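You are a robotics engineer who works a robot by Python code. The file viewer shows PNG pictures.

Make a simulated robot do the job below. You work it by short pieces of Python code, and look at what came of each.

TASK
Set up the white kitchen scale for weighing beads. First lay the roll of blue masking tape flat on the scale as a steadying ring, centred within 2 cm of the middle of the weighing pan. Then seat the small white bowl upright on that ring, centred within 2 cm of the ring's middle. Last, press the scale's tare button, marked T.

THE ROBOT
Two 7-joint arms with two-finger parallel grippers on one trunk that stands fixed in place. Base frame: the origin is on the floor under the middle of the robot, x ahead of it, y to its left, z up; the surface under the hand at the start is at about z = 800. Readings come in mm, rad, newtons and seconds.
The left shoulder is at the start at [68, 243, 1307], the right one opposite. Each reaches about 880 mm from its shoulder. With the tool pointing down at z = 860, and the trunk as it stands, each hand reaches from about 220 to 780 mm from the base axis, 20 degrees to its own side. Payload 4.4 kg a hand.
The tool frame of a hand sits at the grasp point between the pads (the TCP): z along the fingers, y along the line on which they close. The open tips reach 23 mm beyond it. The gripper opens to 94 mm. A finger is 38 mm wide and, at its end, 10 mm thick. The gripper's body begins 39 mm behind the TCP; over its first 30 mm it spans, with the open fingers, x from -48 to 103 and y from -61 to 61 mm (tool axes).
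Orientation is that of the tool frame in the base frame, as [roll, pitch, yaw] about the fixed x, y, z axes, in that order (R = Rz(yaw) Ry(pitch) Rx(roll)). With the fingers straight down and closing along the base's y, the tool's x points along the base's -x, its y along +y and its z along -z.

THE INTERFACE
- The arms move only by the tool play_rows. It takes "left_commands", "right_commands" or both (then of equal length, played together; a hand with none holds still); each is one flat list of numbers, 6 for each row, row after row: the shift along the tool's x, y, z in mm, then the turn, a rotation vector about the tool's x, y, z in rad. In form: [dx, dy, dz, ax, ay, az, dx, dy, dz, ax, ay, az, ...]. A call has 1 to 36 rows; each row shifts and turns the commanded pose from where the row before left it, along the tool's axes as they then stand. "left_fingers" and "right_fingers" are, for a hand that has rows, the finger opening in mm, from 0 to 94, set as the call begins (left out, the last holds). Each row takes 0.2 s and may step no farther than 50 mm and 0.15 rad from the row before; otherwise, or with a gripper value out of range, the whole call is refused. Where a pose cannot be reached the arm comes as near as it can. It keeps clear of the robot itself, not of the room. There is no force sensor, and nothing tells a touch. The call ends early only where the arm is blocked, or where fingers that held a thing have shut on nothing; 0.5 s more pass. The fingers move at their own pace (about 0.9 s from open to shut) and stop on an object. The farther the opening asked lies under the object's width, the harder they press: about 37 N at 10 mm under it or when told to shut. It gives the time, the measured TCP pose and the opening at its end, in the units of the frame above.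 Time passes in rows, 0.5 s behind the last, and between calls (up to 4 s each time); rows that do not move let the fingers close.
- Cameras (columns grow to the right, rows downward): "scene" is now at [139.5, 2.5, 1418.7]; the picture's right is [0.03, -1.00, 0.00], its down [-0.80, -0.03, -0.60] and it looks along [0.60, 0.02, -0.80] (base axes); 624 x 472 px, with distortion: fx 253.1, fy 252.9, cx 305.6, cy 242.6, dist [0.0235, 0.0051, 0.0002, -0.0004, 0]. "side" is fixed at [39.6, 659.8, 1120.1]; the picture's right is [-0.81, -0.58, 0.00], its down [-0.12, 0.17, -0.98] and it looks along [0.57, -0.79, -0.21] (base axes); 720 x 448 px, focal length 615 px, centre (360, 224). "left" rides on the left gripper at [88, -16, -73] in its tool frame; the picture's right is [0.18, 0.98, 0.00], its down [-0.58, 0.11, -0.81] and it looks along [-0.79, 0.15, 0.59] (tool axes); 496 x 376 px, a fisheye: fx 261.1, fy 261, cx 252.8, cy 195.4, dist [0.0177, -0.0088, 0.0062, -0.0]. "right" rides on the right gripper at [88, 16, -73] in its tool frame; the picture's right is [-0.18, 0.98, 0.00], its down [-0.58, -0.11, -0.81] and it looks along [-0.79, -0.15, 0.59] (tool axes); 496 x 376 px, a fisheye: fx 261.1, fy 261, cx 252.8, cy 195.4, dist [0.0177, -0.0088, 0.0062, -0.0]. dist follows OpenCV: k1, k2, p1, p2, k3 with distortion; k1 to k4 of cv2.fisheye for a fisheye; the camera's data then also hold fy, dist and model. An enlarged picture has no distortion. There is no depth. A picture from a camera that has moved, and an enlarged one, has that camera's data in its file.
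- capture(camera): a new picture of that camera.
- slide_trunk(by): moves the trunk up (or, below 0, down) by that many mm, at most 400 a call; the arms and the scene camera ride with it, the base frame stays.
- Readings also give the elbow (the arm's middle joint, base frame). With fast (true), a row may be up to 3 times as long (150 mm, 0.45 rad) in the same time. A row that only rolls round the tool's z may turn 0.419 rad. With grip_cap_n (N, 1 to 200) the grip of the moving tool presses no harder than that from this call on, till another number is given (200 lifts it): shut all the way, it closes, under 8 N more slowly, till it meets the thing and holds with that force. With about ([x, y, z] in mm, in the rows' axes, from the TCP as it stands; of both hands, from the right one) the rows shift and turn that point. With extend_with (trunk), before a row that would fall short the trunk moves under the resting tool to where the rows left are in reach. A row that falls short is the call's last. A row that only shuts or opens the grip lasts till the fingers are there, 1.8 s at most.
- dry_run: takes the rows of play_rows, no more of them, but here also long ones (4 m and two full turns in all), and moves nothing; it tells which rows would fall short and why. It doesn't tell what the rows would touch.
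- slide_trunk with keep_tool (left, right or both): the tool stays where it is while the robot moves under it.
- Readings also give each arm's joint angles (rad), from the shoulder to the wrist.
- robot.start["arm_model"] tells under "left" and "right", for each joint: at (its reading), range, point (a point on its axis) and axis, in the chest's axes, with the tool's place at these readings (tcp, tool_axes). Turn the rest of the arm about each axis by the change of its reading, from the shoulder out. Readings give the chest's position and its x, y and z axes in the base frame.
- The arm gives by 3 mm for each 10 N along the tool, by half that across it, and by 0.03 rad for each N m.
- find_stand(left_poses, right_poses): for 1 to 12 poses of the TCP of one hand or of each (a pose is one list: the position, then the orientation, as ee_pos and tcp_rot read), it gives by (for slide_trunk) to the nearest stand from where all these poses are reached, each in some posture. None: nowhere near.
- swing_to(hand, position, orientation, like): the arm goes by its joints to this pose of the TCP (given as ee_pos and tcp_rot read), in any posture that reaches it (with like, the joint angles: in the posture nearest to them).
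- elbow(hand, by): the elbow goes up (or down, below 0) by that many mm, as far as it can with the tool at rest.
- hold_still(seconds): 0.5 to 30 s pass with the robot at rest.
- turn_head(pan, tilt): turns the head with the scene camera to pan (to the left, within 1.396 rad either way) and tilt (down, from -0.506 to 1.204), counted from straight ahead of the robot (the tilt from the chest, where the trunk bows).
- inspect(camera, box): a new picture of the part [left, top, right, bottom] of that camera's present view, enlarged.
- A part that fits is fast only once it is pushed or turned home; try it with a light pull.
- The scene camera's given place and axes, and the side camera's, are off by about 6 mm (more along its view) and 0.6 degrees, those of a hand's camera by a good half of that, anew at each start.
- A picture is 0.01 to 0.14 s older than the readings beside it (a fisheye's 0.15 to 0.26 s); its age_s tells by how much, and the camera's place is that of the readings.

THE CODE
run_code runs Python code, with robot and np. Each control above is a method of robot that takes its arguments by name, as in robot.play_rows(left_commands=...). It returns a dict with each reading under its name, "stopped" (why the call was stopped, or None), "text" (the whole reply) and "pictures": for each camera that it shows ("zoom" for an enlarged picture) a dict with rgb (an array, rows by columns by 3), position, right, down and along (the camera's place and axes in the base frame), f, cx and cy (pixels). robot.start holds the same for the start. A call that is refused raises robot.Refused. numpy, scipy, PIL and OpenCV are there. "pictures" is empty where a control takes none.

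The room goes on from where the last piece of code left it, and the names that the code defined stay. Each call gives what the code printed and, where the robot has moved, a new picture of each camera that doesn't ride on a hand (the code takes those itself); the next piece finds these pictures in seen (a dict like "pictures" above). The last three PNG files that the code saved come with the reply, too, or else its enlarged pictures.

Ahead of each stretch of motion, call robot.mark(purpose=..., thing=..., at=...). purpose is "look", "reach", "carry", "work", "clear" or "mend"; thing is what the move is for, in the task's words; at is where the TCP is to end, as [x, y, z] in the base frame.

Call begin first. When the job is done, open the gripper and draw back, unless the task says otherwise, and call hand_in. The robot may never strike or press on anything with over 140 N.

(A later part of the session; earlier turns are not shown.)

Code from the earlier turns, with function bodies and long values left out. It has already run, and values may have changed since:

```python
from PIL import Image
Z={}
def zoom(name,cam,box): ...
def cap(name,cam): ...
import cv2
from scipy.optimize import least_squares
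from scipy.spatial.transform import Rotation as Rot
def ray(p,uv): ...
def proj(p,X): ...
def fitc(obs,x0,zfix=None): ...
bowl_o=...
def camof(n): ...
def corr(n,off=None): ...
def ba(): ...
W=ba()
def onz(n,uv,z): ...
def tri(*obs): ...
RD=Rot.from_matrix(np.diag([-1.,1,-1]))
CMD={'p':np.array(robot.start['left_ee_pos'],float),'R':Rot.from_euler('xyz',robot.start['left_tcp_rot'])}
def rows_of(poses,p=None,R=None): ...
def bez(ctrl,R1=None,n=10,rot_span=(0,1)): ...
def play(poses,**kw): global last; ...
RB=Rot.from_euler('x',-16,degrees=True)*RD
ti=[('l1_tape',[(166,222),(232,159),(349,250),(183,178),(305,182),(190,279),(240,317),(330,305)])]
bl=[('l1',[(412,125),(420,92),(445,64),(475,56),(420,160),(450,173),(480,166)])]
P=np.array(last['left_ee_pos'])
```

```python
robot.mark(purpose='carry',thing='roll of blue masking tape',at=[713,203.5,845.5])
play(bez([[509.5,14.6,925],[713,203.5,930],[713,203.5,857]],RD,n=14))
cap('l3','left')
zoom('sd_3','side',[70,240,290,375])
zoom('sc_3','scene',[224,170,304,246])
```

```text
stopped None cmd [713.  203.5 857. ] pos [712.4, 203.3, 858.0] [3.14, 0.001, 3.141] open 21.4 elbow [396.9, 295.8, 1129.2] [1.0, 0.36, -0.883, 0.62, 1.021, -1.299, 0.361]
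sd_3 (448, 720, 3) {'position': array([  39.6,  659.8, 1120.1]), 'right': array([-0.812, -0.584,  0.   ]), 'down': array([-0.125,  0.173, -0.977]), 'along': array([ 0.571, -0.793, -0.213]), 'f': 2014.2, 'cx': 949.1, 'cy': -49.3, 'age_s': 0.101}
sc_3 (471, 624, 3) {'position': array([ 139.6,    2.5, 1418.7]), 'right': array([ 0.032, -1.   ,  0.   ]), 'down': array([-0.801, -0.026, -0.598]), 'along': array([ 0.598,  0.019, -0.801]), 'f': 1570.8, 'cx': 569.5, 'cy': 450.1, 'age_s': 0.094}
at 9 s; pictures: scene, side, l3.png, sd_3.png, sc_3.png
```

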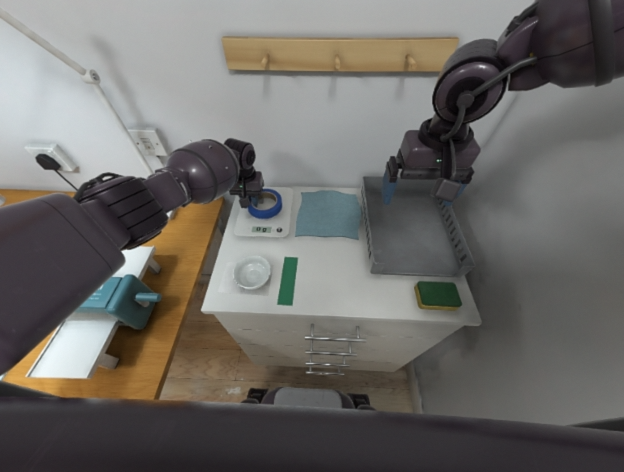

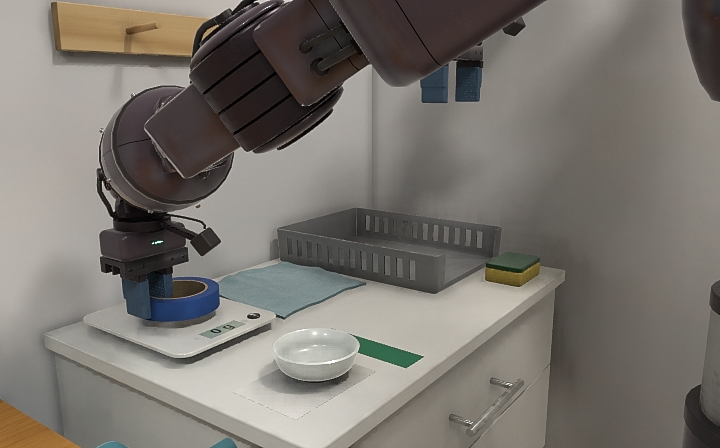

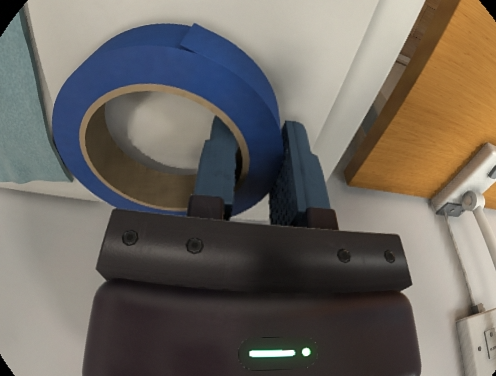

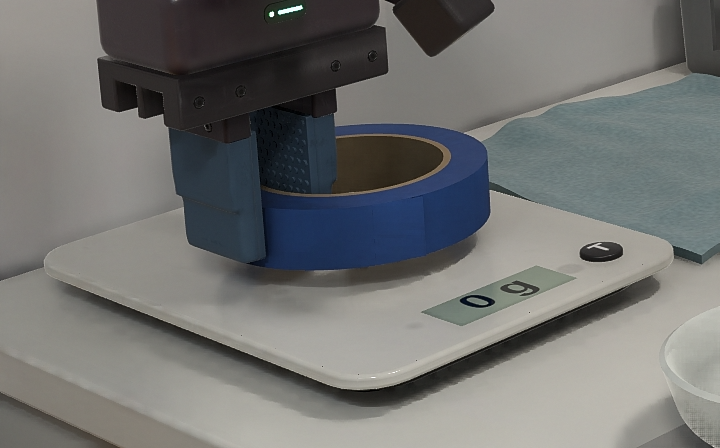

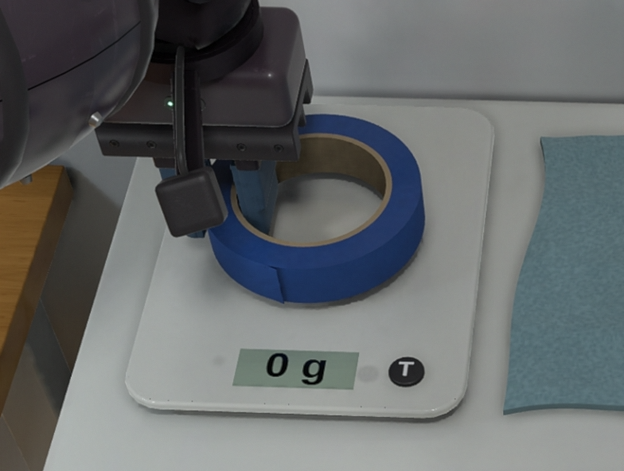

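```python
print(fitc([('sc_3',[(385,187),(315,241),(320,138),(240,205),(365,222)])],[712,158,853,38],853))
play(bez([[715,203.5,845]],RD,n=3))
zoom('sd_4','side',[70,240,290,375])
zoom('sc_4','scene',[224,170,304,246])
```

```text
(array([714.321, 159.359, 852.998,  37.486]), np.float64(0.20156142775227437))
stopped None cmd [715.  203.5 845. ] pos [714.4, 204.1, 846.6] [3.14, 0.001, 3.141] open 21.4 elbow [399.3, 277.8, 1131.0] [1.014, 0.318, -0.878, 0.52, 1.023, -1.258, 0.314]
sd_4 (448, 720, 3) {'position': array([  39.6,  659.8, 1120.1]), 'right': array([-0.812, -0.584,  0.   ]), 'down': array([-0.125,  0.173, -0.977]), 'along': array([ 0.571, -0.793, -0.213]), 'f': 2014.2, 'cx': 949.1, 'cy': -49.3, 'age_s': 0.101}
sc_4 (471, 624, 3) {'position': array([ 139.2,    2.4, 1418.8]), 'right': array([ 0.032, -1.   , -0.   ]), 'down': array([-0.801, -0.026, -0.599]), 'along': array([ 0.598,  0.019, -0.801]), 'f': 1570.8, 'cx': 569.5, 'cy': 450.1, 'age_s': 0.094}
at 10 s; pictures: scene, side, sd_4.png, sc_4.png
```

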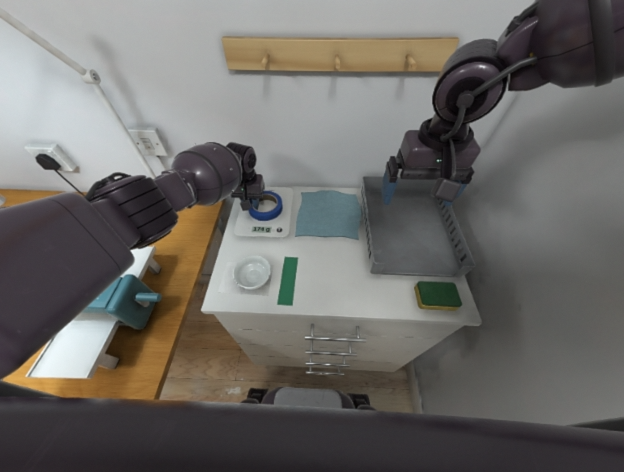

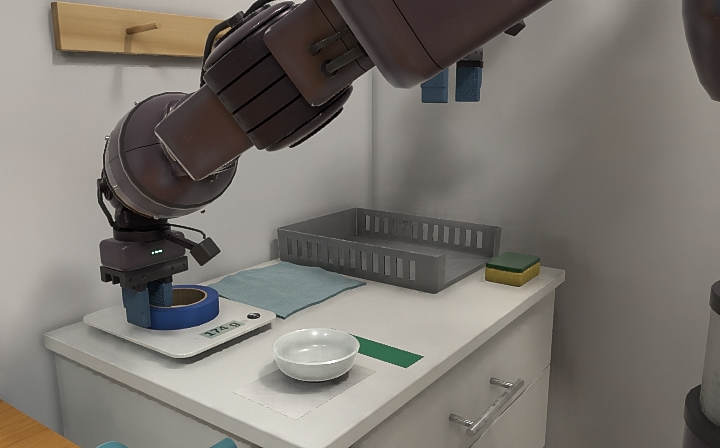

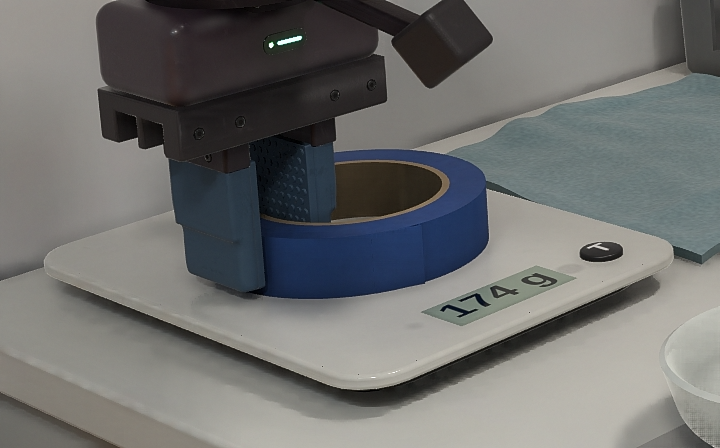

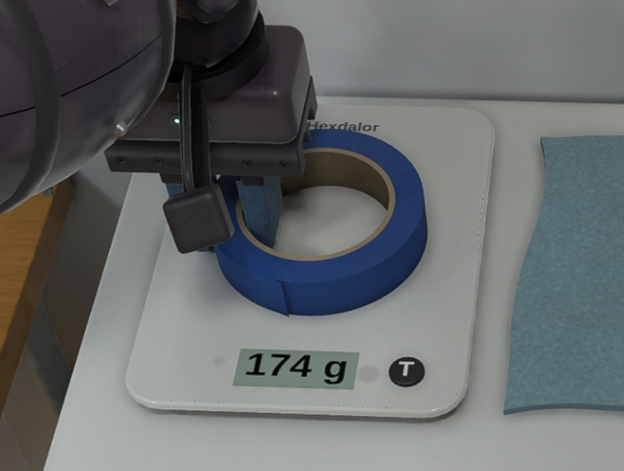

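```python
robot.mark(purpose='clear',thing='roll of blue masking tape',at=[714,204,882])
play([(CMD['p'],CMD['R'])]*3+bez([[714,204,882]],RD,n=3),left_fingers=36)
dB=RB.apply([0,0,1]);GB=np.array([468,203.0,820.7])-23*dB
robot.mark(purpose='reach',thing='small white bowl',at=[float(v) for v in GB])
play(bez([[680,206,925],GB-100*dB,GB-36*dB],RB,n=11))
cap('l5','left')
zoom('l5_bowl','left',[60,10,340,230])
zoom('sd_5','side',[230,280,390,395])
zoom('sc_5','scene',[224,170,304,246])
```

```text
stopped None cmd [714. 204. 882.] pos [713.1, 204.6, 881.1] [3.14, 0.001, 3.141] open 36.5 elbow [396.0, 311.5, 1133.6] [0.995, 0.405, -0.867, 0.726, 1.014, -1.358, 0.405]
stopped None cmd [468.    219.263 877.414] pos [468.5, 218.8, 878.1] [-2.863, 0.003, -3.14] open 36.5 elbow [213.1, 497.4, 1072.4] [0.417, 0.84, -0.764, 1.838, 1.068, -1.314, 0.787]
l5_bowl (496, 496, 3) {'position': array([378.6, 222.8, 953.1]), 'right': array([-0.184,  0.945, -0.271]), 'down': array([0.579, 0.327, 0.747]), 'along': array([ 0.795, -0.019, -0.607]), 'f': 317.1, 'cx': 362.9, 'cy': 396.6, 'age_s': 0.186}
sd_5 (448, 720, 3) {'position': array([  39.6,  659.8, 1120.1]), 'right': array([-0.812, -0.584,  0.   ]), 'down': array([-0.125,  0.173, -0.977]), 'along': array([ 0.571, -0.793, -0.213]), 'f': 2397.5, 'cx': 554.8, 'cy': -218.2, 'age_s': 0.097}
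sc_5 (471, 624, 3) {'position': array([ 139.4,    2.5, 1418.8]), 'right': array([ 0.032, -1.   ,  0.   ]), 'down': array([-0.801, -0.026, -0.599]), 'along': array([ 0.598,  0.019, -0.801]), 'f': 1570.8, 'cx': 569.5, 'cy': 450.1, 'age_s': 0.09}
at 14 s; pictures: scene, side, l5_bowl.png, sd_5.png, sc_5.png
```

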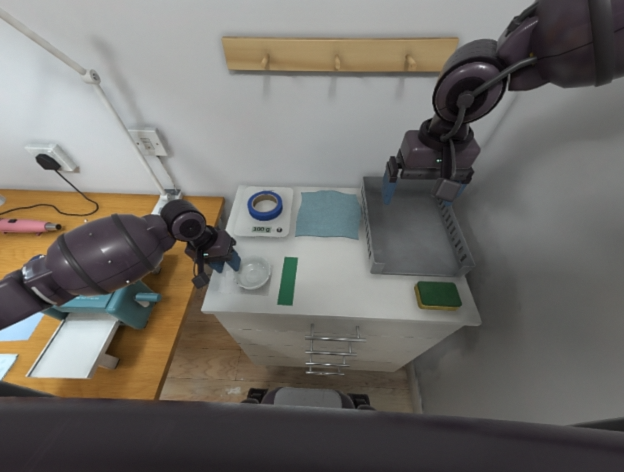

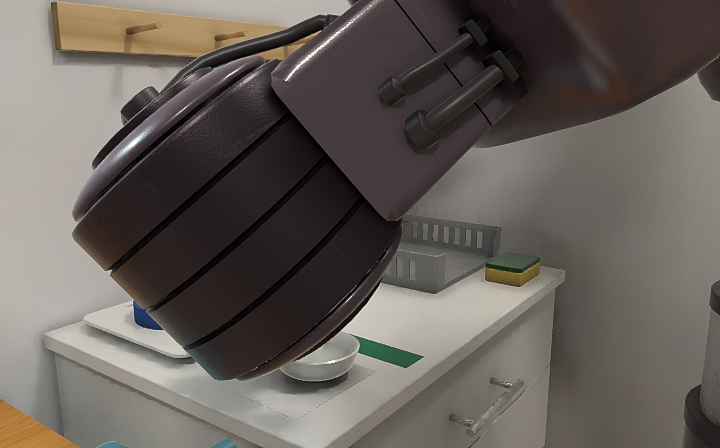

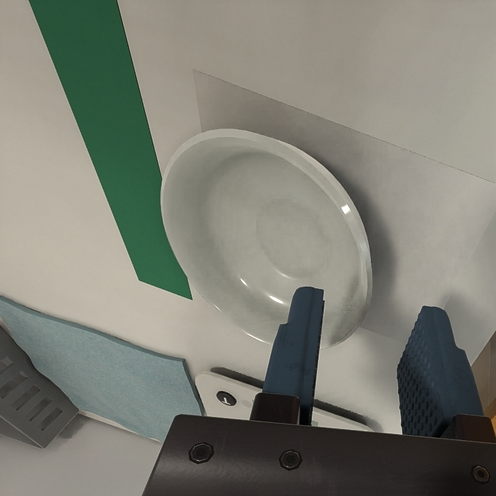

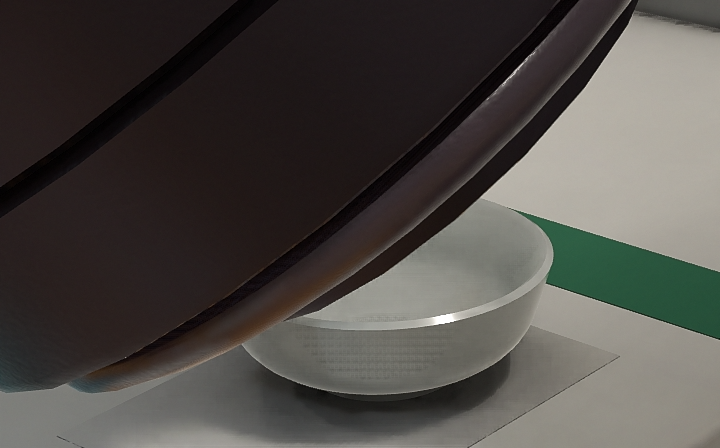

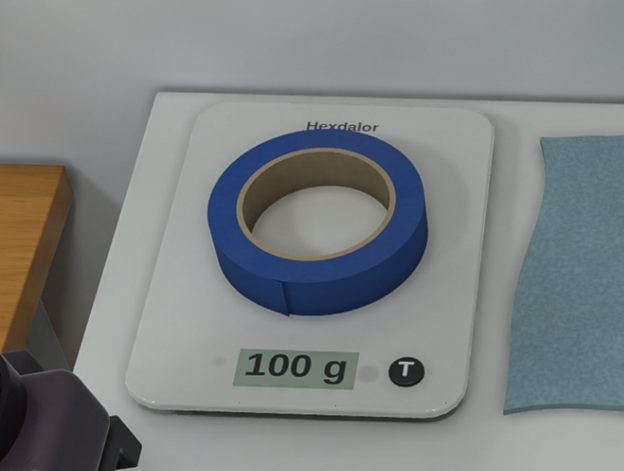

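```python
ring=fitc([('sc_5',[(208,213),(426,200),(325,129),(310,283)])],[712,158,840.6,56],840.6);print(ring)
print(fitc([('sc_5',[(243,209),(390,198),(322,153),(312,256)])],[712,158,840.6,38],840.6))
print('T now',onz('sc_5',(406.5,369.5),817.5))
bl=[('l5_bowl',[(161,195),(175,153),(222,129),(290,145),(340,186),(372,280),(360,325),(335,344),(262,341),(200,293),(175,255)])]
for z in (831,833.2,835): print(z,fitc(bl,[468,160,z,50],z))
```

```text
(array([ 716.553,  158.634, 1954.885,   56.273]), np.float64(0.06120096816132303))
(array([716.364, 158.986, 840.465,  37.813]), np.float64(0.19039021990969474))
T now [625.67  104.894 817.5  ]
831 (array([468.152, 157.089, 831.059,  50.945]), np.float64(1.4219275818357033))
833.2 (array([466.525, 158.246, 833.2  ,  50.035]), np.float64(1.3965357815893853))
835 (array([465.194, 159.192, 842.551,  49.291]), np.float64(1.3757783394402594))
at 14 s; pictures: none, as the robot has not moved
```

```python
GB=GB+[-1,-1,0]
play(bez([GB],RB,n=4))
play([(CMD['p'],CMD['R'])],left_fingers=0,grip_cap_n=28)
G_bowl=np.array(last['left_ee_pos'])
zoom('l6_bowl','left',[40,0,340,230])
zoom('sc_6','scene',[222,250,282,296])
```

```text
stopped None cmd [467.    208.34  842.809] pos [466.3, 207.0, 843.8] [-2.863, 0.001, -3.14] open 36.5 elbow [213.0, 480.3, 1055.7] [0.403, 0.787, -0.799, 1.766, 1.019, -1.269, 0.766]
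stopped None cmd [467.    208.34  842.809] pos [467.4, 207.4, 845.5] [-2.848, 0.003, 3.141] open 8.2 elbow [213.0, 480.3, 1055.7] [0.401, 0.787, -0.792, 1.766, 1.037, -1.264, 0.754]
l6_bowl (496, 496, 3) {'position': array([379.1, 212.6, 918. ]), 'right': array([-0.182,  0.941, -0.285]), 'down': array([0.581, 0.337, 0.741]), 'along': array([ 0.793, -0.03 , -0.608]), 'f': 271.3, 'cx': 379.3, 'cy': 398.9, 'age_s': 0.2}
sc_6 (471, 624, 3) {'position': array([ 139.1,    2.3, 1418.9]), 'right': array([ 0.032, -1.   , -0.   ]), 'down': array([-0.8  , -0.026, -0.599]), 'along': array([ 0.598,  0.019, -0.801]), 'f': 2594.1, 'cx': 859.8, 'cy': -76.0, 'age_s': 0.104}
at 17 s; pictures: scene, side, l6_bowl.png, sc_6.png
```

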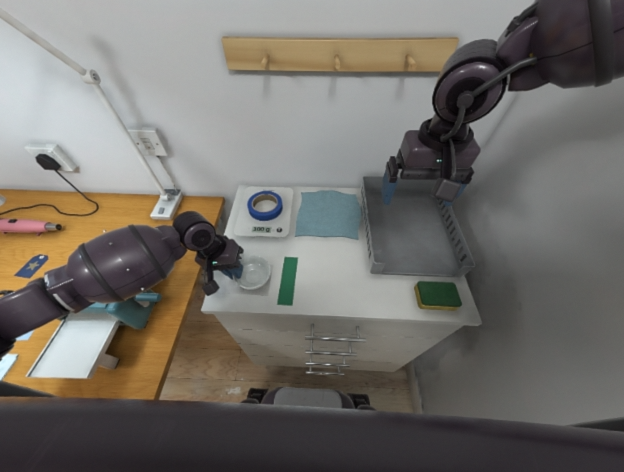

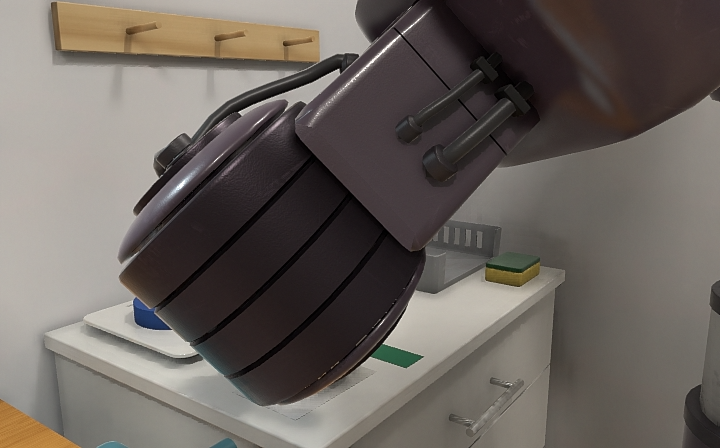

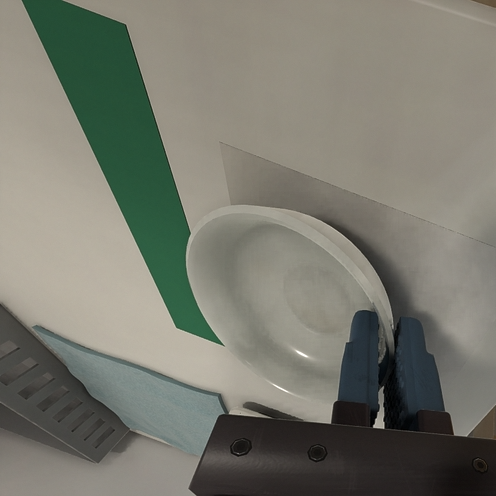

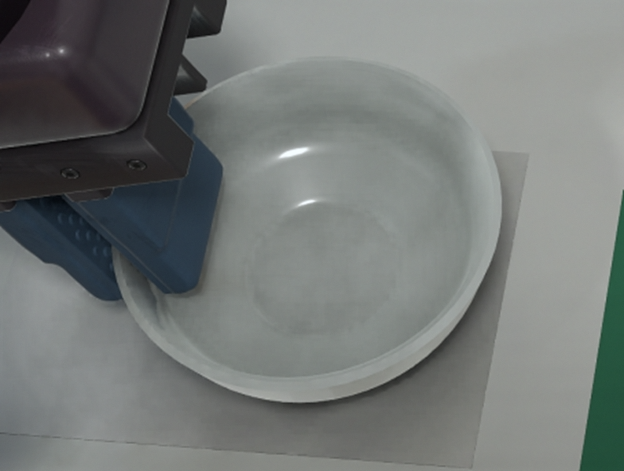

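```python
robot.mark(purpose='carry',thing='small white bowl',at=[716,205.5,878])
play(bez([[467,208,945],[716,205.5,965],[716,205.5,905]],RB,n=14))
zoom('l7_bowl','left',[40,0,340,230])
zoom('sd_7','side',[100,225,260,345])
zoom('sc_7','scene',[224,170,304,246])
```

```text
stopped None cmd [716.  205.5 905. ] pos [717.4, 205.8, 905.3] [-2.859, 0.001, -3.14] open 7.8 elbow [386.0, 335.5, 1131.8] [0.958, 0.456, -0.737, 0.764, 1.215, -1.337, 0.278]
l7_bowl (496, 496, 3) {'position': array([628.1, 208.3, 980. ]), 'right': array([-0.185,  0.944, -0.273]), 'down': array([0.581, 0.329, 0.745]), 'along': array([ 0.793, -0.02 , -0.609]), 'f': 271.3, 'cx': 379.3, 'cy': 398.9, 'age_s': 0.181}
sd_7 (448, 720, 3) {'position': array([  39.6,  659.8, 1120.1]), 'right': array([-0.812, -0.584,  0.   ]), 'down': array([-0.125,  0.173, -0.977]), 'along': array([ 0.571, -0.793, -0.213]), 'f': 2297.6, 'cx': 1032.0, 'cy': -3.7, 'age_s': 0.092}
sc_7 (471, 624, 3) {'position': array([ 139.5,    2.5, 1418.8]), 'right': array([ 0.032, -1.   ,  0.   ]), 'down': array([-0.801, -0.026, -0.599]), 'along': array([ 0.598,  0.019, -0.801]), 'f': 1570.8, 'cx': 569.5, 'cy': 450.1, 'age_s': 0.085}
at 21 s; pictures: scene, side, l7_bowl.png, sd_7.png, sc_7.png
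```

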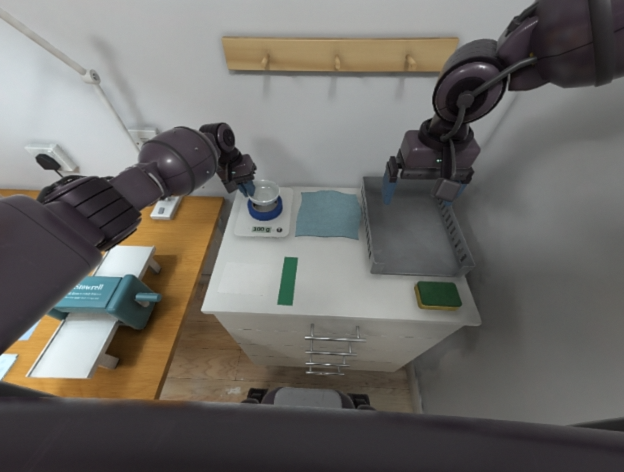

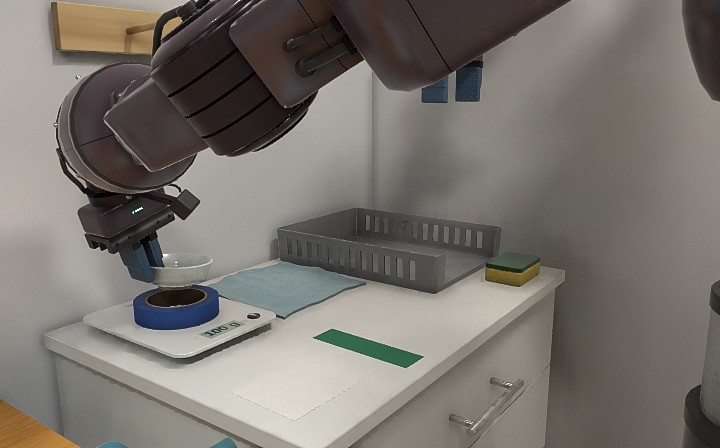

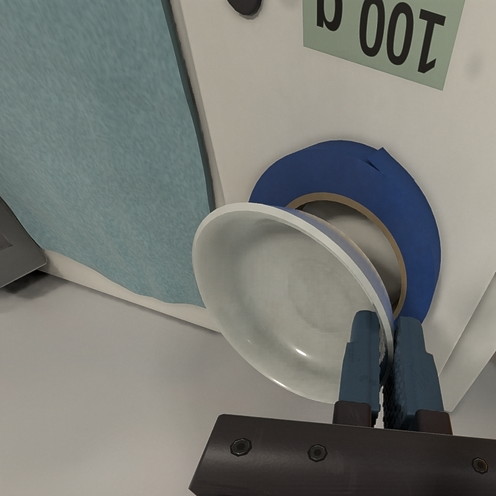

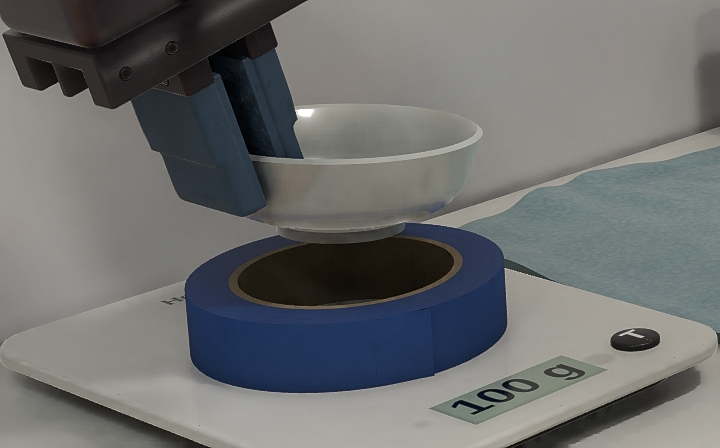

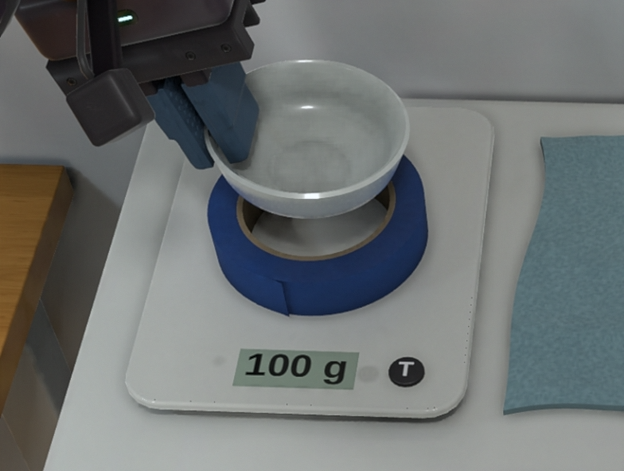

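```python
def fit3(obs,x0,r):
    rs=[ray(corr(n),uv) for n,pts in obs for uv in pts]
    def res(x):
        nn=np.array([x[3],x[4],1.]);nn/=np.linalg.norm(nn);c=x[:3]
        return [(np.linalg.norm(o+d*((c-o)@nn)/(d@nn)-c)-r) for o,d in rs]
    s=least_squares(res,list(x0)+[0,0]);return s.x,np.abs(s.fun).max()
b7=fit3([('sc_7',[(310,60),(409,128),(300,199),(205,135),(250,72),(380,81),(380,176),(235,181)]),('sd_7',[(483,132),(350,103),(300,106),(420,108),(340,164),(255,161),(420,157),(465,146)])],[716,158,893],50.2);print(b7)
r7=fit3([('sc_5',[(208,213),(426,200),(325,129),(310,283)]),('sd_7',[(185,283),(504,257),(350,324),(430,308),(250,321),(460,229)])],[716,158,840],56.1);print(r7)
print(fit3(bowl_o,[468,160,833],50.2))
```

```text
(array([716.912, 157.152, 892.512,  -0.001,  -0.075]), np.float64(1.3425458951202245))
(array([716.843, 158.757, 840.311,  -0.011,  -0.002]), np.float64(0.9683648536091027))
(array([467.724, 160.533, 833.225,   0.003,   0.009]), np.float64(1.183259096585651))
at 21 s; pictures: none, as the robot has not moved
```

```python
zoom('sd_7b','side',[125,240,235,335])
zoom('sc_7b','scene',[240,174,292,222])
zoom('r7','right',[400,70,496,150])
```

```text
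sd_7b (448, 720, 3) {'position': array([  39.6,  659.8, 1120.1]), 'right': array([-0.812, -0.584,  0.   ]), 'down': array([-0.125,  0.173, -0.977]), 'along': array([ 0.571, -0.793, -0.213]), 'f': 2902.3, 'cx': 1208.8, 'cy': -75.5, 'age_s': 0.092}
sc_7b (471, 624, 3) {'position': array([ 139.5,    2.5, 1418.8]), 'right': array([ 0.032, -1.   ,  0.   ]), 'down': array([-0.801, -0.026, -0.599]), 'along': array([ 0.598,  0.019, -0.801]), 'f': 2489.5, 'cx': 700.7, 'cy': 673.8, 'age_s': 0.085}
r7 (496, 496, 3) {'position': array([ 393.6, -164.6, 1195. ]), 'right': array([ 0.184,  0.983, -0.002]), 'down': array([ 0.582, -0.108,  0.806]), 'along': array([ 0.792, -0.149, -0.592]), 'f': 584.6, 'cx': -371.7, 'cy': 528.8, 'age_s': 0.17}
at 21 s; pictures: sd_7b.png, sc_7b.png, r7.png
```

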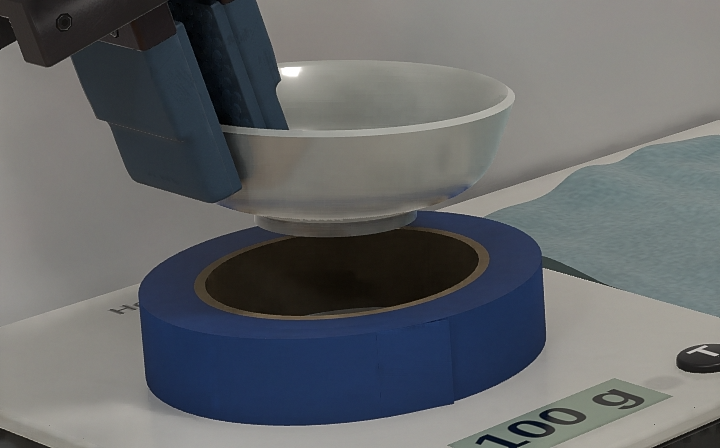

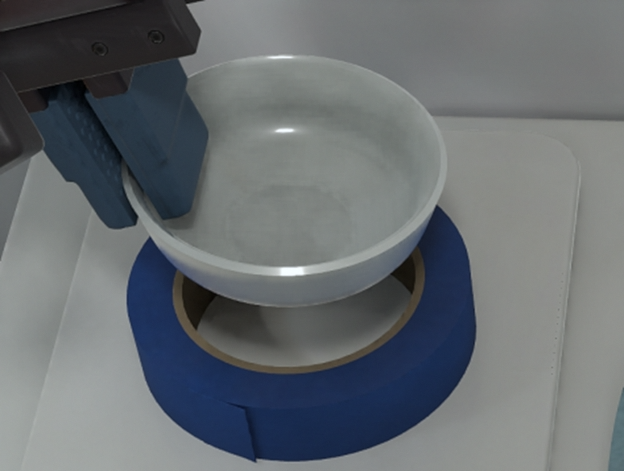

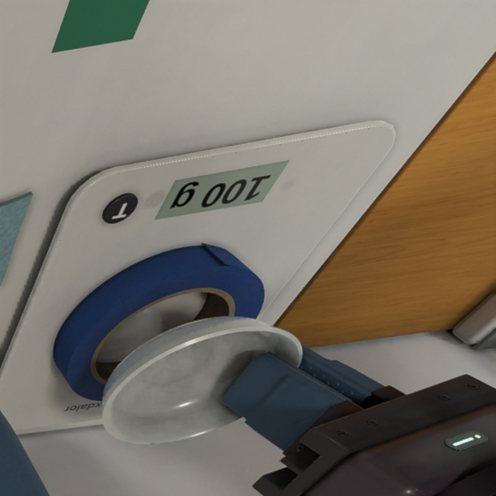

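```python
o7=[('sc_7b',[(295,55),(447,165),(280,276),(121,175),(200,72),(400,88),(400,242),(165,246)]),
('sd_7b',[(515,96),(350,60),(282,63),(440,66),(330,137),(224,132),(430,129),(490,115)]),
('r7',[(102,410),(303,353),(145,444),(240,326),(200,434)])]
for r in (49.7,50.2): print(fit3(o7,[716,158,893],r),fit3(o7[:2],[716,158,893],r))
l6=fit3([('l6_bowl',[(186,262),(200,222),(240,205),(300,222),(350,262),(225,345),(260,382),(310,413),(200,305),(392,345)])],[468,160,833],50.1);print(l6)
l7=fit3([('l7_bowl',[(193,255),(206,218),(243,203),(300,218),(350,259),(215,320),(250,362),(310,400),(392,345)])],[716,158,893],50.1);print(l7)
```

```text
(array([716.941, 156.664, 892.306,  -0.006,  -0.076]), np.float64(1.9123671993485019)) (array([716.675, 157.144, 892.475,  -0.007,  -0.076]), np.float64(0.8598197691874105))
(array([717.014, 156.707, 892.304,  -0.002,  -0.076]), np.float64(1.4158773939724227)) (array([716.777, 157.221, 892.482,  -0.003,  -0.077]), np.float64(0.7072428728438709))
(array([464.037, 162.873, 839.617,  -0.012,  -0.14 ]), np.float64(1.0566633276540003))
(array([716.336, 155.804, 891.425,  -0.003,  -0.11 ]), np.float64(0.2677980475434083))
at 21 s; pictures: none, as the robot has not moved
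```

```python
RB2=Rot.from_euler('x',-0.076)*RB
play(bez([[716.2,208,885],[716.2,208,875]],RB2,n=5,rot_span=(0,.7)))
zoom('sd_8','side',[115,245,265,345])
zoom('sc_8','scene',[224,170,304,246])
```

```text
stopped None cmd [716.2 208.  875. ] pos [716.2, 208.5, 875.8] [-2.785, 0.002, -3.141] open 7.8 elbow [390.3, 316.5, 1124.0] [0.949, 0.408, -0.695, 0.625, 1.26, -1.276, 0.148]
sd_8 (448, 720, 3) {'position': array([  39.6,  659.8, 1120.1]), 'right': array([-0.812, -0.584,  0.   ]), 'down': array([-0.125,  0.173, -0.977]), 'along': array([ 0.571, -0.793, -0.213]), 'f': 2757.1, 'cx': 1121.6, 'cy': -94.1, 'age_s': 0.091}
sc_8 (471, 624, 3) {'position': array([ 139.5,    2.6, 1418.8]), 'right': array([ 0.032, -1.   ,  0.   ]), 'down': array([-0.801, -0.026, -0.599]), 'along': array([ 0.598,  0.019, -0.801]), 'f': 1570.8, 'cx': 569.5, 'cy': 450.1, 'age_s': 0.084}
at 22 s; pictures: scene, side, sd_8.png, sc_8.png
```

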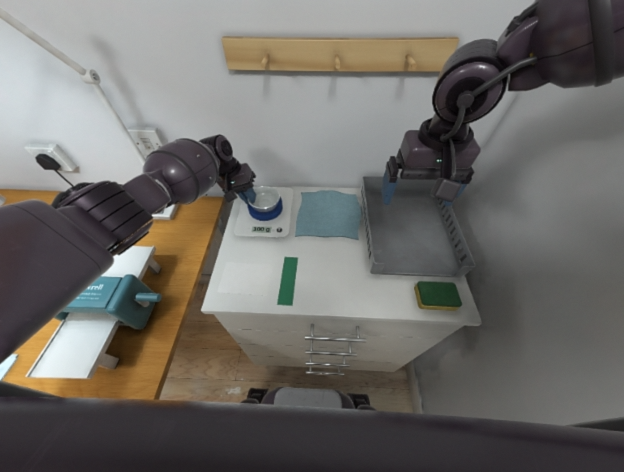

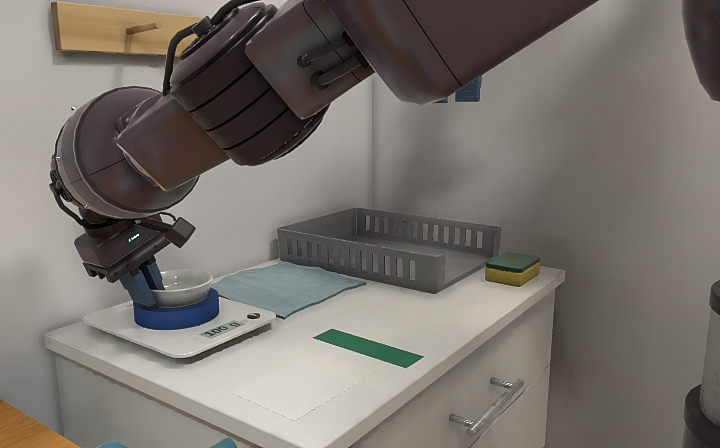

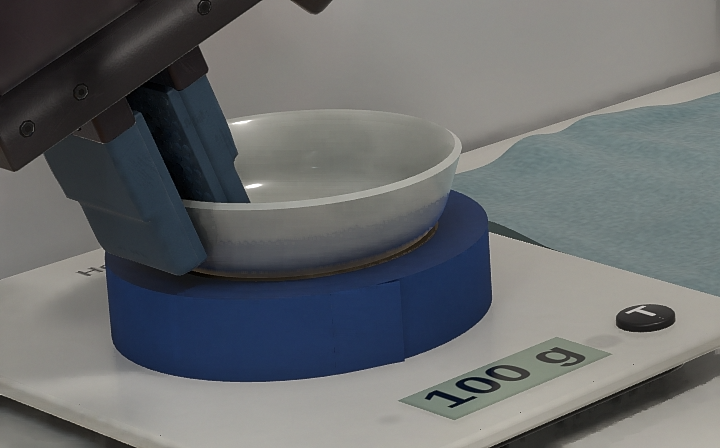

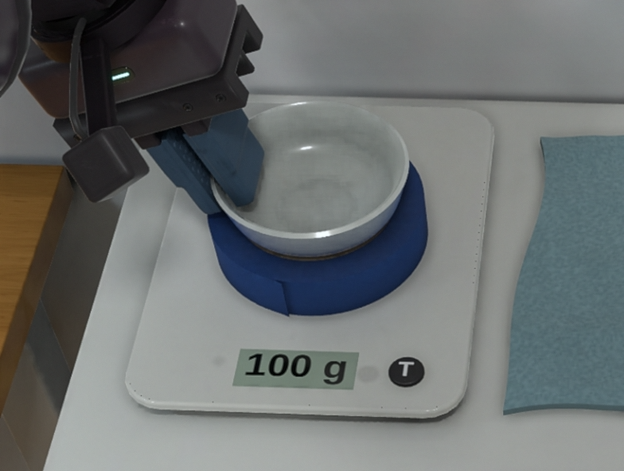

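```python
print(fit3([('sc_8',[(318,101),(409,165),(305,238),(211,180),(380,120),(380,213),(240,221)]),('sd_8',[(462,145),(330,109),(228,120),(410,117),(280,208),(185,207),(380,193),(440,170)])],[716,158,866],50.1))
play(bez([[716.7,207.6,872.6]],RB2,n=2))
zoom('sd_9','side',[115,245,265,345])
```

```text
(array([717.242, 159.527, 865.348,  -0.002,  -0.006]), np.float64(1.8187881570148505))
stopped None cmd [716.7 207.6 872.6] pos [717.7, 206.4, 874.2] [-2.782, 0.004, -3.14] open 7.8 elbow [386.1, 319.3, 1121.5] [0.955, 0.4, -0.693, 0.602, 1.264, -1.271, 0.133]
sd_9 (448, 720, 3) {'position': array([  39.6,  659.8, 1120.1]), 'right': array([-0.812, -0.584,  0.   ]), 'down': array([-0.125,  0.173, -0.977]), 'along': array([ 0.571, -0.793, -0.213]), 'f': 2757.1, 'cx': 1121.6, 'cy': -94.1, 'age_s': 0.09}
at 23 s; pictures: scene, side, sd_9.png
```

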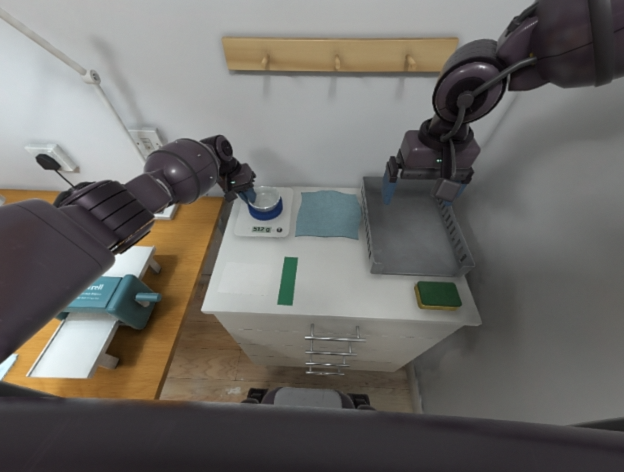

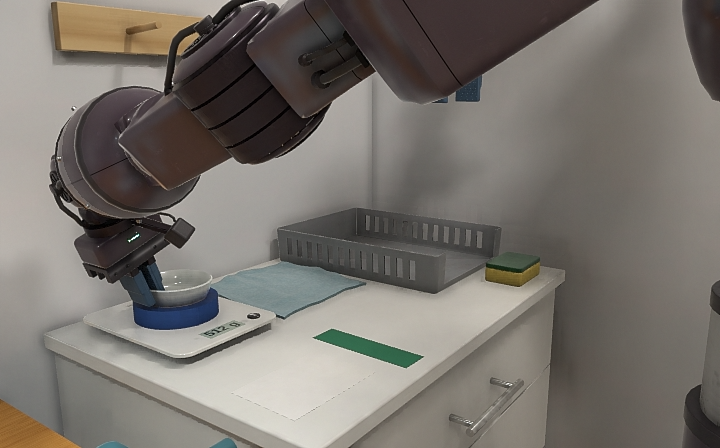

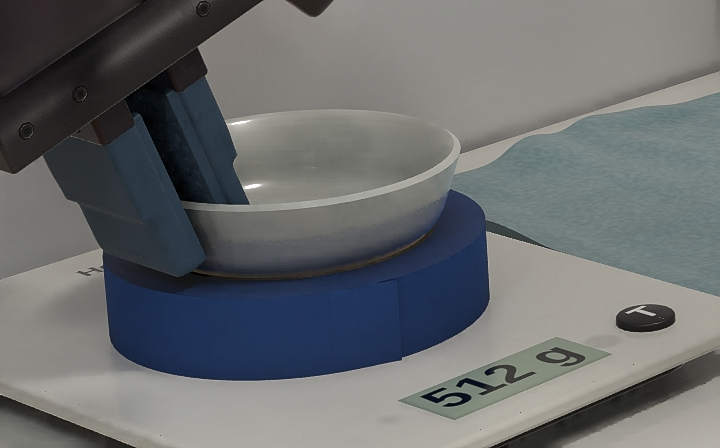

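```python
d2=RB2.apply([0,0,1]);up=CMD['p']-42*d2
RP=Rot.from_euler('y',-15,degrees=True)*Rot.from_euler('x',-10,degrees=True)*RD
corner=np.array([17.,7.5,23]);BT=np.array([625,104.8,821.])
PT=BT-RP.apply(corner);print(RP.apply([0,0,1]),PT)
print(robot.dry_run(left_commands=rows_of([(up,RB2),(PT+[0,0,70],RP),(PT+[0,0,-5],RP)]))['text'])
robot.mark(purpose='clear',thing='small white bowl',at=[float(v) for v in up])
play([(CMD['p'],CMD['R'])]*4+bez([up],RB2,n=3),left_fingers=24)
path=bez([[670,170,935],PT+[-5,0,105],PT+[0,0,14]],RP,n=9)
# clearance of the finger tips from the bowl along the way
for q,S in path:
    C=np.array([q+S.apply([a,b,23]) for a in(-19,19) for b in(-22,22)])
    print(q.round(),round(min(max(np.linalg.norm(c[:2]-[717,159])-56,c[2]-868) for c in C),1))
zoom('sd_10','side',[115,245,265,345])
```

```text
[ 0.255 -0.174 -0.951] [635.221 101.408 848.537]
every row is in reach
stopped None cmd [716.7   222.209 911.977] pos [717.2, 223.9, 911.7] [-2.785, -0.004, 3.14] open 23.7 elbow [383.6, 349.3, 1129.7] [0.935, 0.483, -0.675, 0.761, 1.264, -1.353, 0.213]
[713. 218. 914.] 17.4
[703. 206. 919.] 21.3
[687. 186. 925.] 27.6
[669. 161. 930.] 32.4
[651. 133. 928.] 29.3
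[638. 111. 909.] 18.2
[635. 103. 885.] 13.3
[635. 102. 868.] 13.6
[635. 101. 863.] 13.2
sd_10 (448, 720, 3) {'position': array([  39.6,  659.8, 1120.1]), 'right': array([-0.812, -0.584,  0.   ]), 'down': array([-0.125,  0.173, -0.977]), 'along': array([ 0.571, -0.793, -0.213]), 'f': 2757.1, 'cx': 1121.6, 'cy': -94.1, 'age_s': 0.089}
at 25 s; pictures: scene, side, sd_10.png
```

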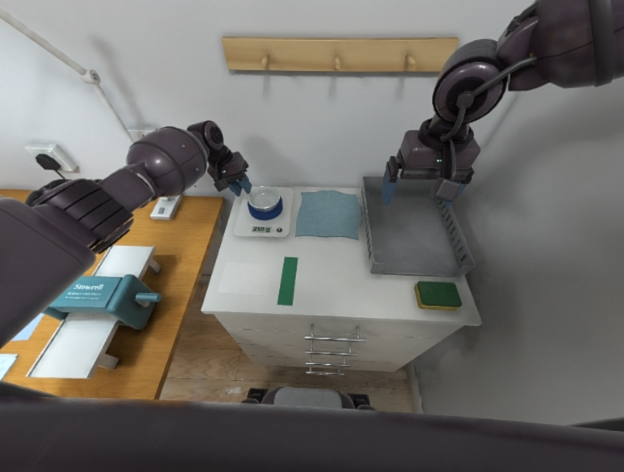

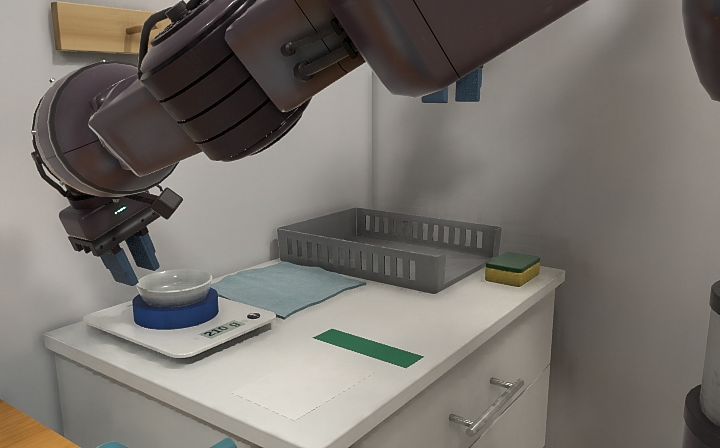

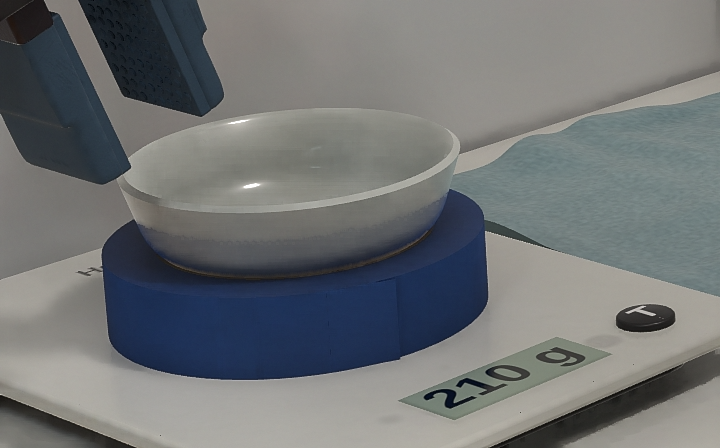

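```python
zoom('sc_10','scene',[224,170,304,246])
robot.mark(purpose='reach',thing="scale's tare button",at=[float(v) for v in PT])
play(path,left_fingers=0)
zoom('sd_11','side',[205,275,305,345])
zoom('l11','left',[190,50,330,190])
```

```text
sc_10 (471, 624, 3) {'position': array([ 139.5,    2.5, 1418.8]), 'right': array([ 0.032, -1.   ,  0.   ]), 'down': array([-0.801, -0.026, -0.599]), 'along': array([ 0.598,  0.019, -0.801]), 'f': 1570.8, 'cx': 569.5, 'cy': 450.1, 'age_s': 0.082}
stopped None cmd [635.221 101.408 862.537] pos [634.5, 102.1, 862.5] [-2.968, 0.257, 3.139] open 0.0 elbow [333.9, 355.8, 1068.5] [0.754, 0.464, -0.894, 1.3, 0.803, -1.173, 0.775]
sd_11 (448, 720, 3) {'position': array([  39.6,  659.8, 1120.1]), 'right': array([-0.812, -0.584,  0.   ]), 'down': array([-0.125,  0.173, -0.977]), 'along': array([ 0.571, -0.793, -0.213]), 'f': 3938.8, 'cx': 1032.0, 'cy': -326.4, 'age_s': 0.07}
l11 (496, 496, 3) {'position': array([530.7,  98.7, 912. ]), 'right': array([-0.132,  0.968, -0.212]), 'down': array([0.364, 0.246, 0.898]), 'along': array([ 0.922,  0.041, -0.385]), 'f': 801.0, 'cx': 221.2, 'cy': 512.3, 'age_s': 0.192}
at 27 s; pictures: scene, side, sc_10.png, sd_11.png, l11.png
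```

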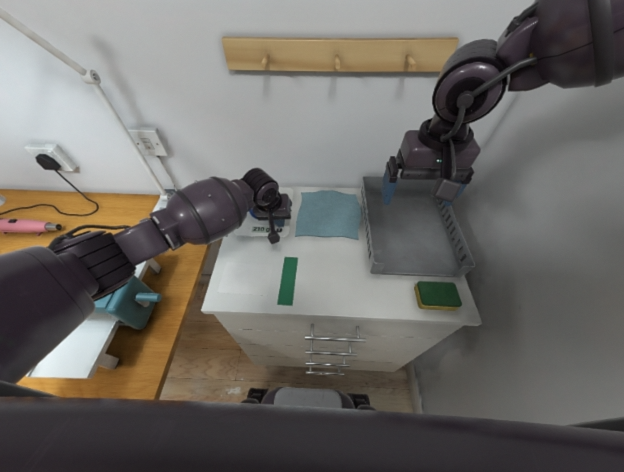

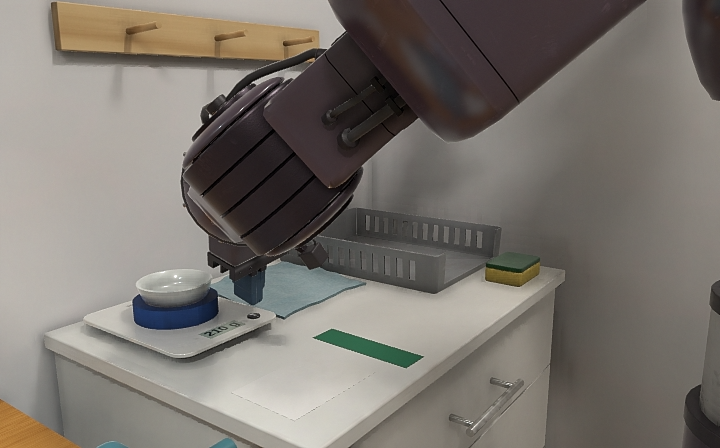

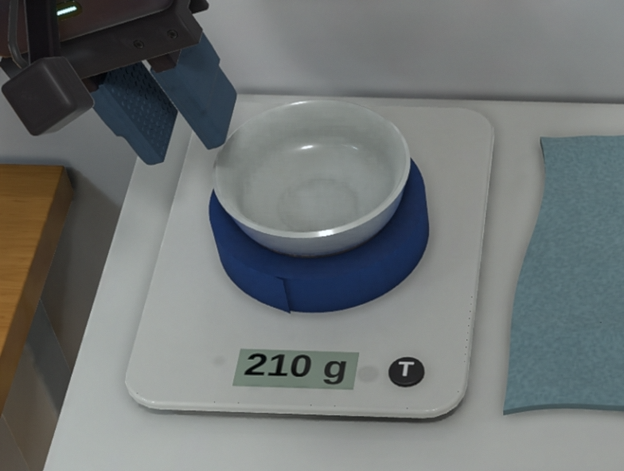

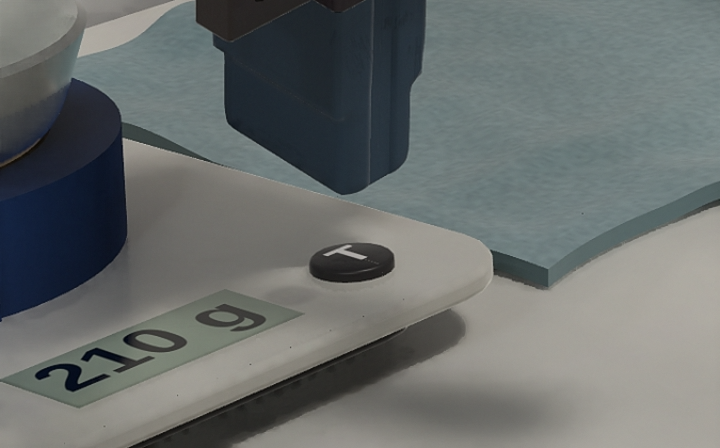

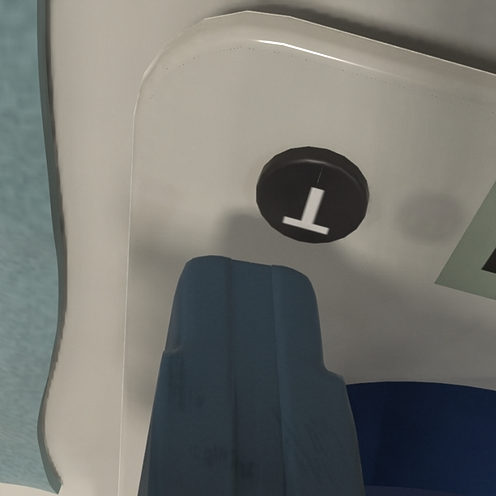

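```python
c=tri(('sd_11',(348,194)),('l11',(303,274)));b=tri(('sd_11',(352,258)),('l11',(313,201)));print(c,b,b[0]-c[0])
```

```text
(array([624.299, 105.581, 832.228]), [0.1, 0.1]) (array([624.902, 104.704, 817.451]), [0.0, 0.0]) [  0.604  -0.878 -14.776]
at 27 s; pictures: none, as the robot has not moved
```

```python
H=CMD['p'].copy();D=H+[.5,-.3,-18.7]
robot.mark(purpose='work',thing="scale's tare button",at=[float(v) for v in D])
play([(H+(D-H)*u,RP) for u in(.35,.7,.9,1,1,.75,.0)])
zoom('sd_12','side',[115,255,295,360])
```

```text
stopped None cmd [635.221 101.408 862.537] pos [636.7, 102.5, 863.7] [-2.968, 0.257, 3.139] open 0.0 elbow [338.7, 358.9, 1071.0] [0.763, 0.475, -0.908, 1.306, 0.815, -1.169, 0.784]
sd_12 (448, 720, 3) {'position': array([  39.6,  659.8, 1120.1]), 'right': array([-0.812, -0.584,  0.   ]), 'down': array([-0.125,  0.173, -0.977]), 'along': array([ 0.571, -0.793, -0.213]), 'f': 2461.7, 'cx': 980.0, 'cy': -110.0, 'age_s': 0.086}
at 29 s; pictures: scene, side, sd_12.png
```

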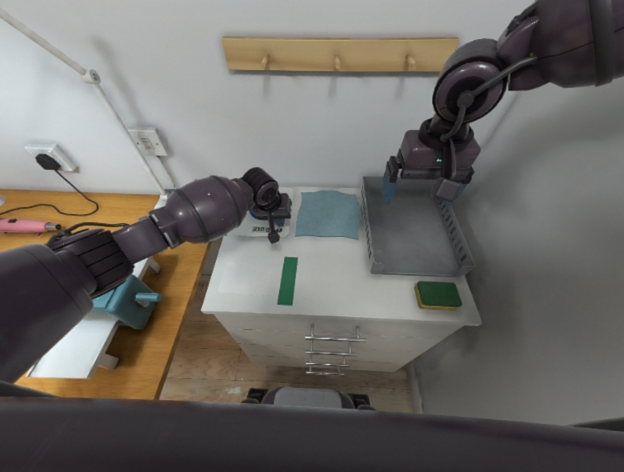

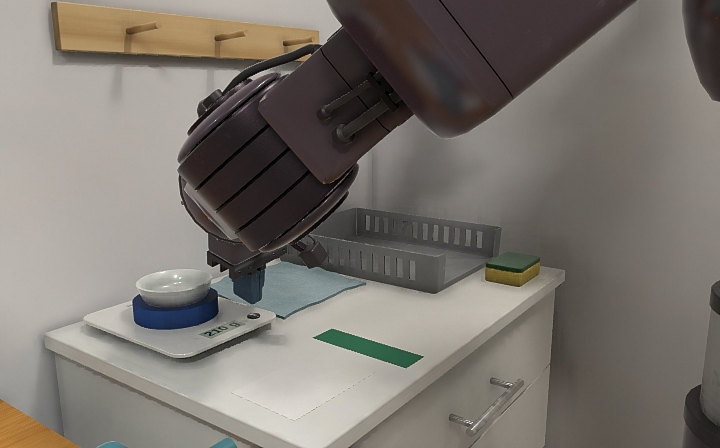

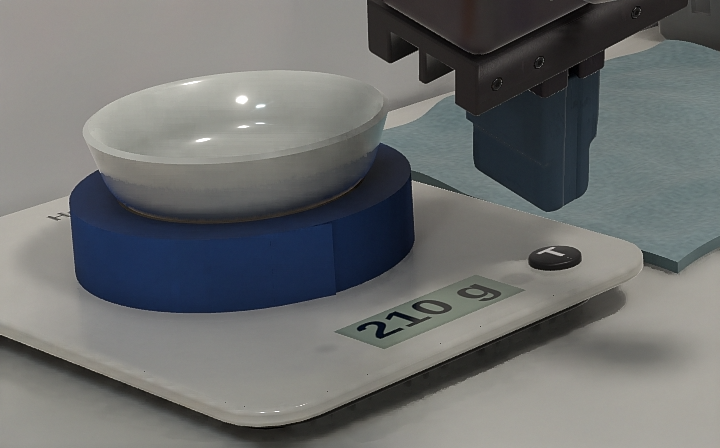

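```python
robot.hold_still(seconds=1.5)
zoom('sd_13','side',[115,255,295,360])
```

```text
sd_13 (448, 720, 3) {'position': array([  39.6,  659.8, 1120.1]), 'right': array([-0.812, -0.584,  0.   ]), 'down': array([-0.125,  0.173, -0.977]), 'along': array([ 0.571, -0.793, -0.213]), 'f': 2461.7, 'cx': 980.0, 'cy': -110.0, 'age_s': 0.085}
at 31 s; pictures: scene, side, sd_13.png
```

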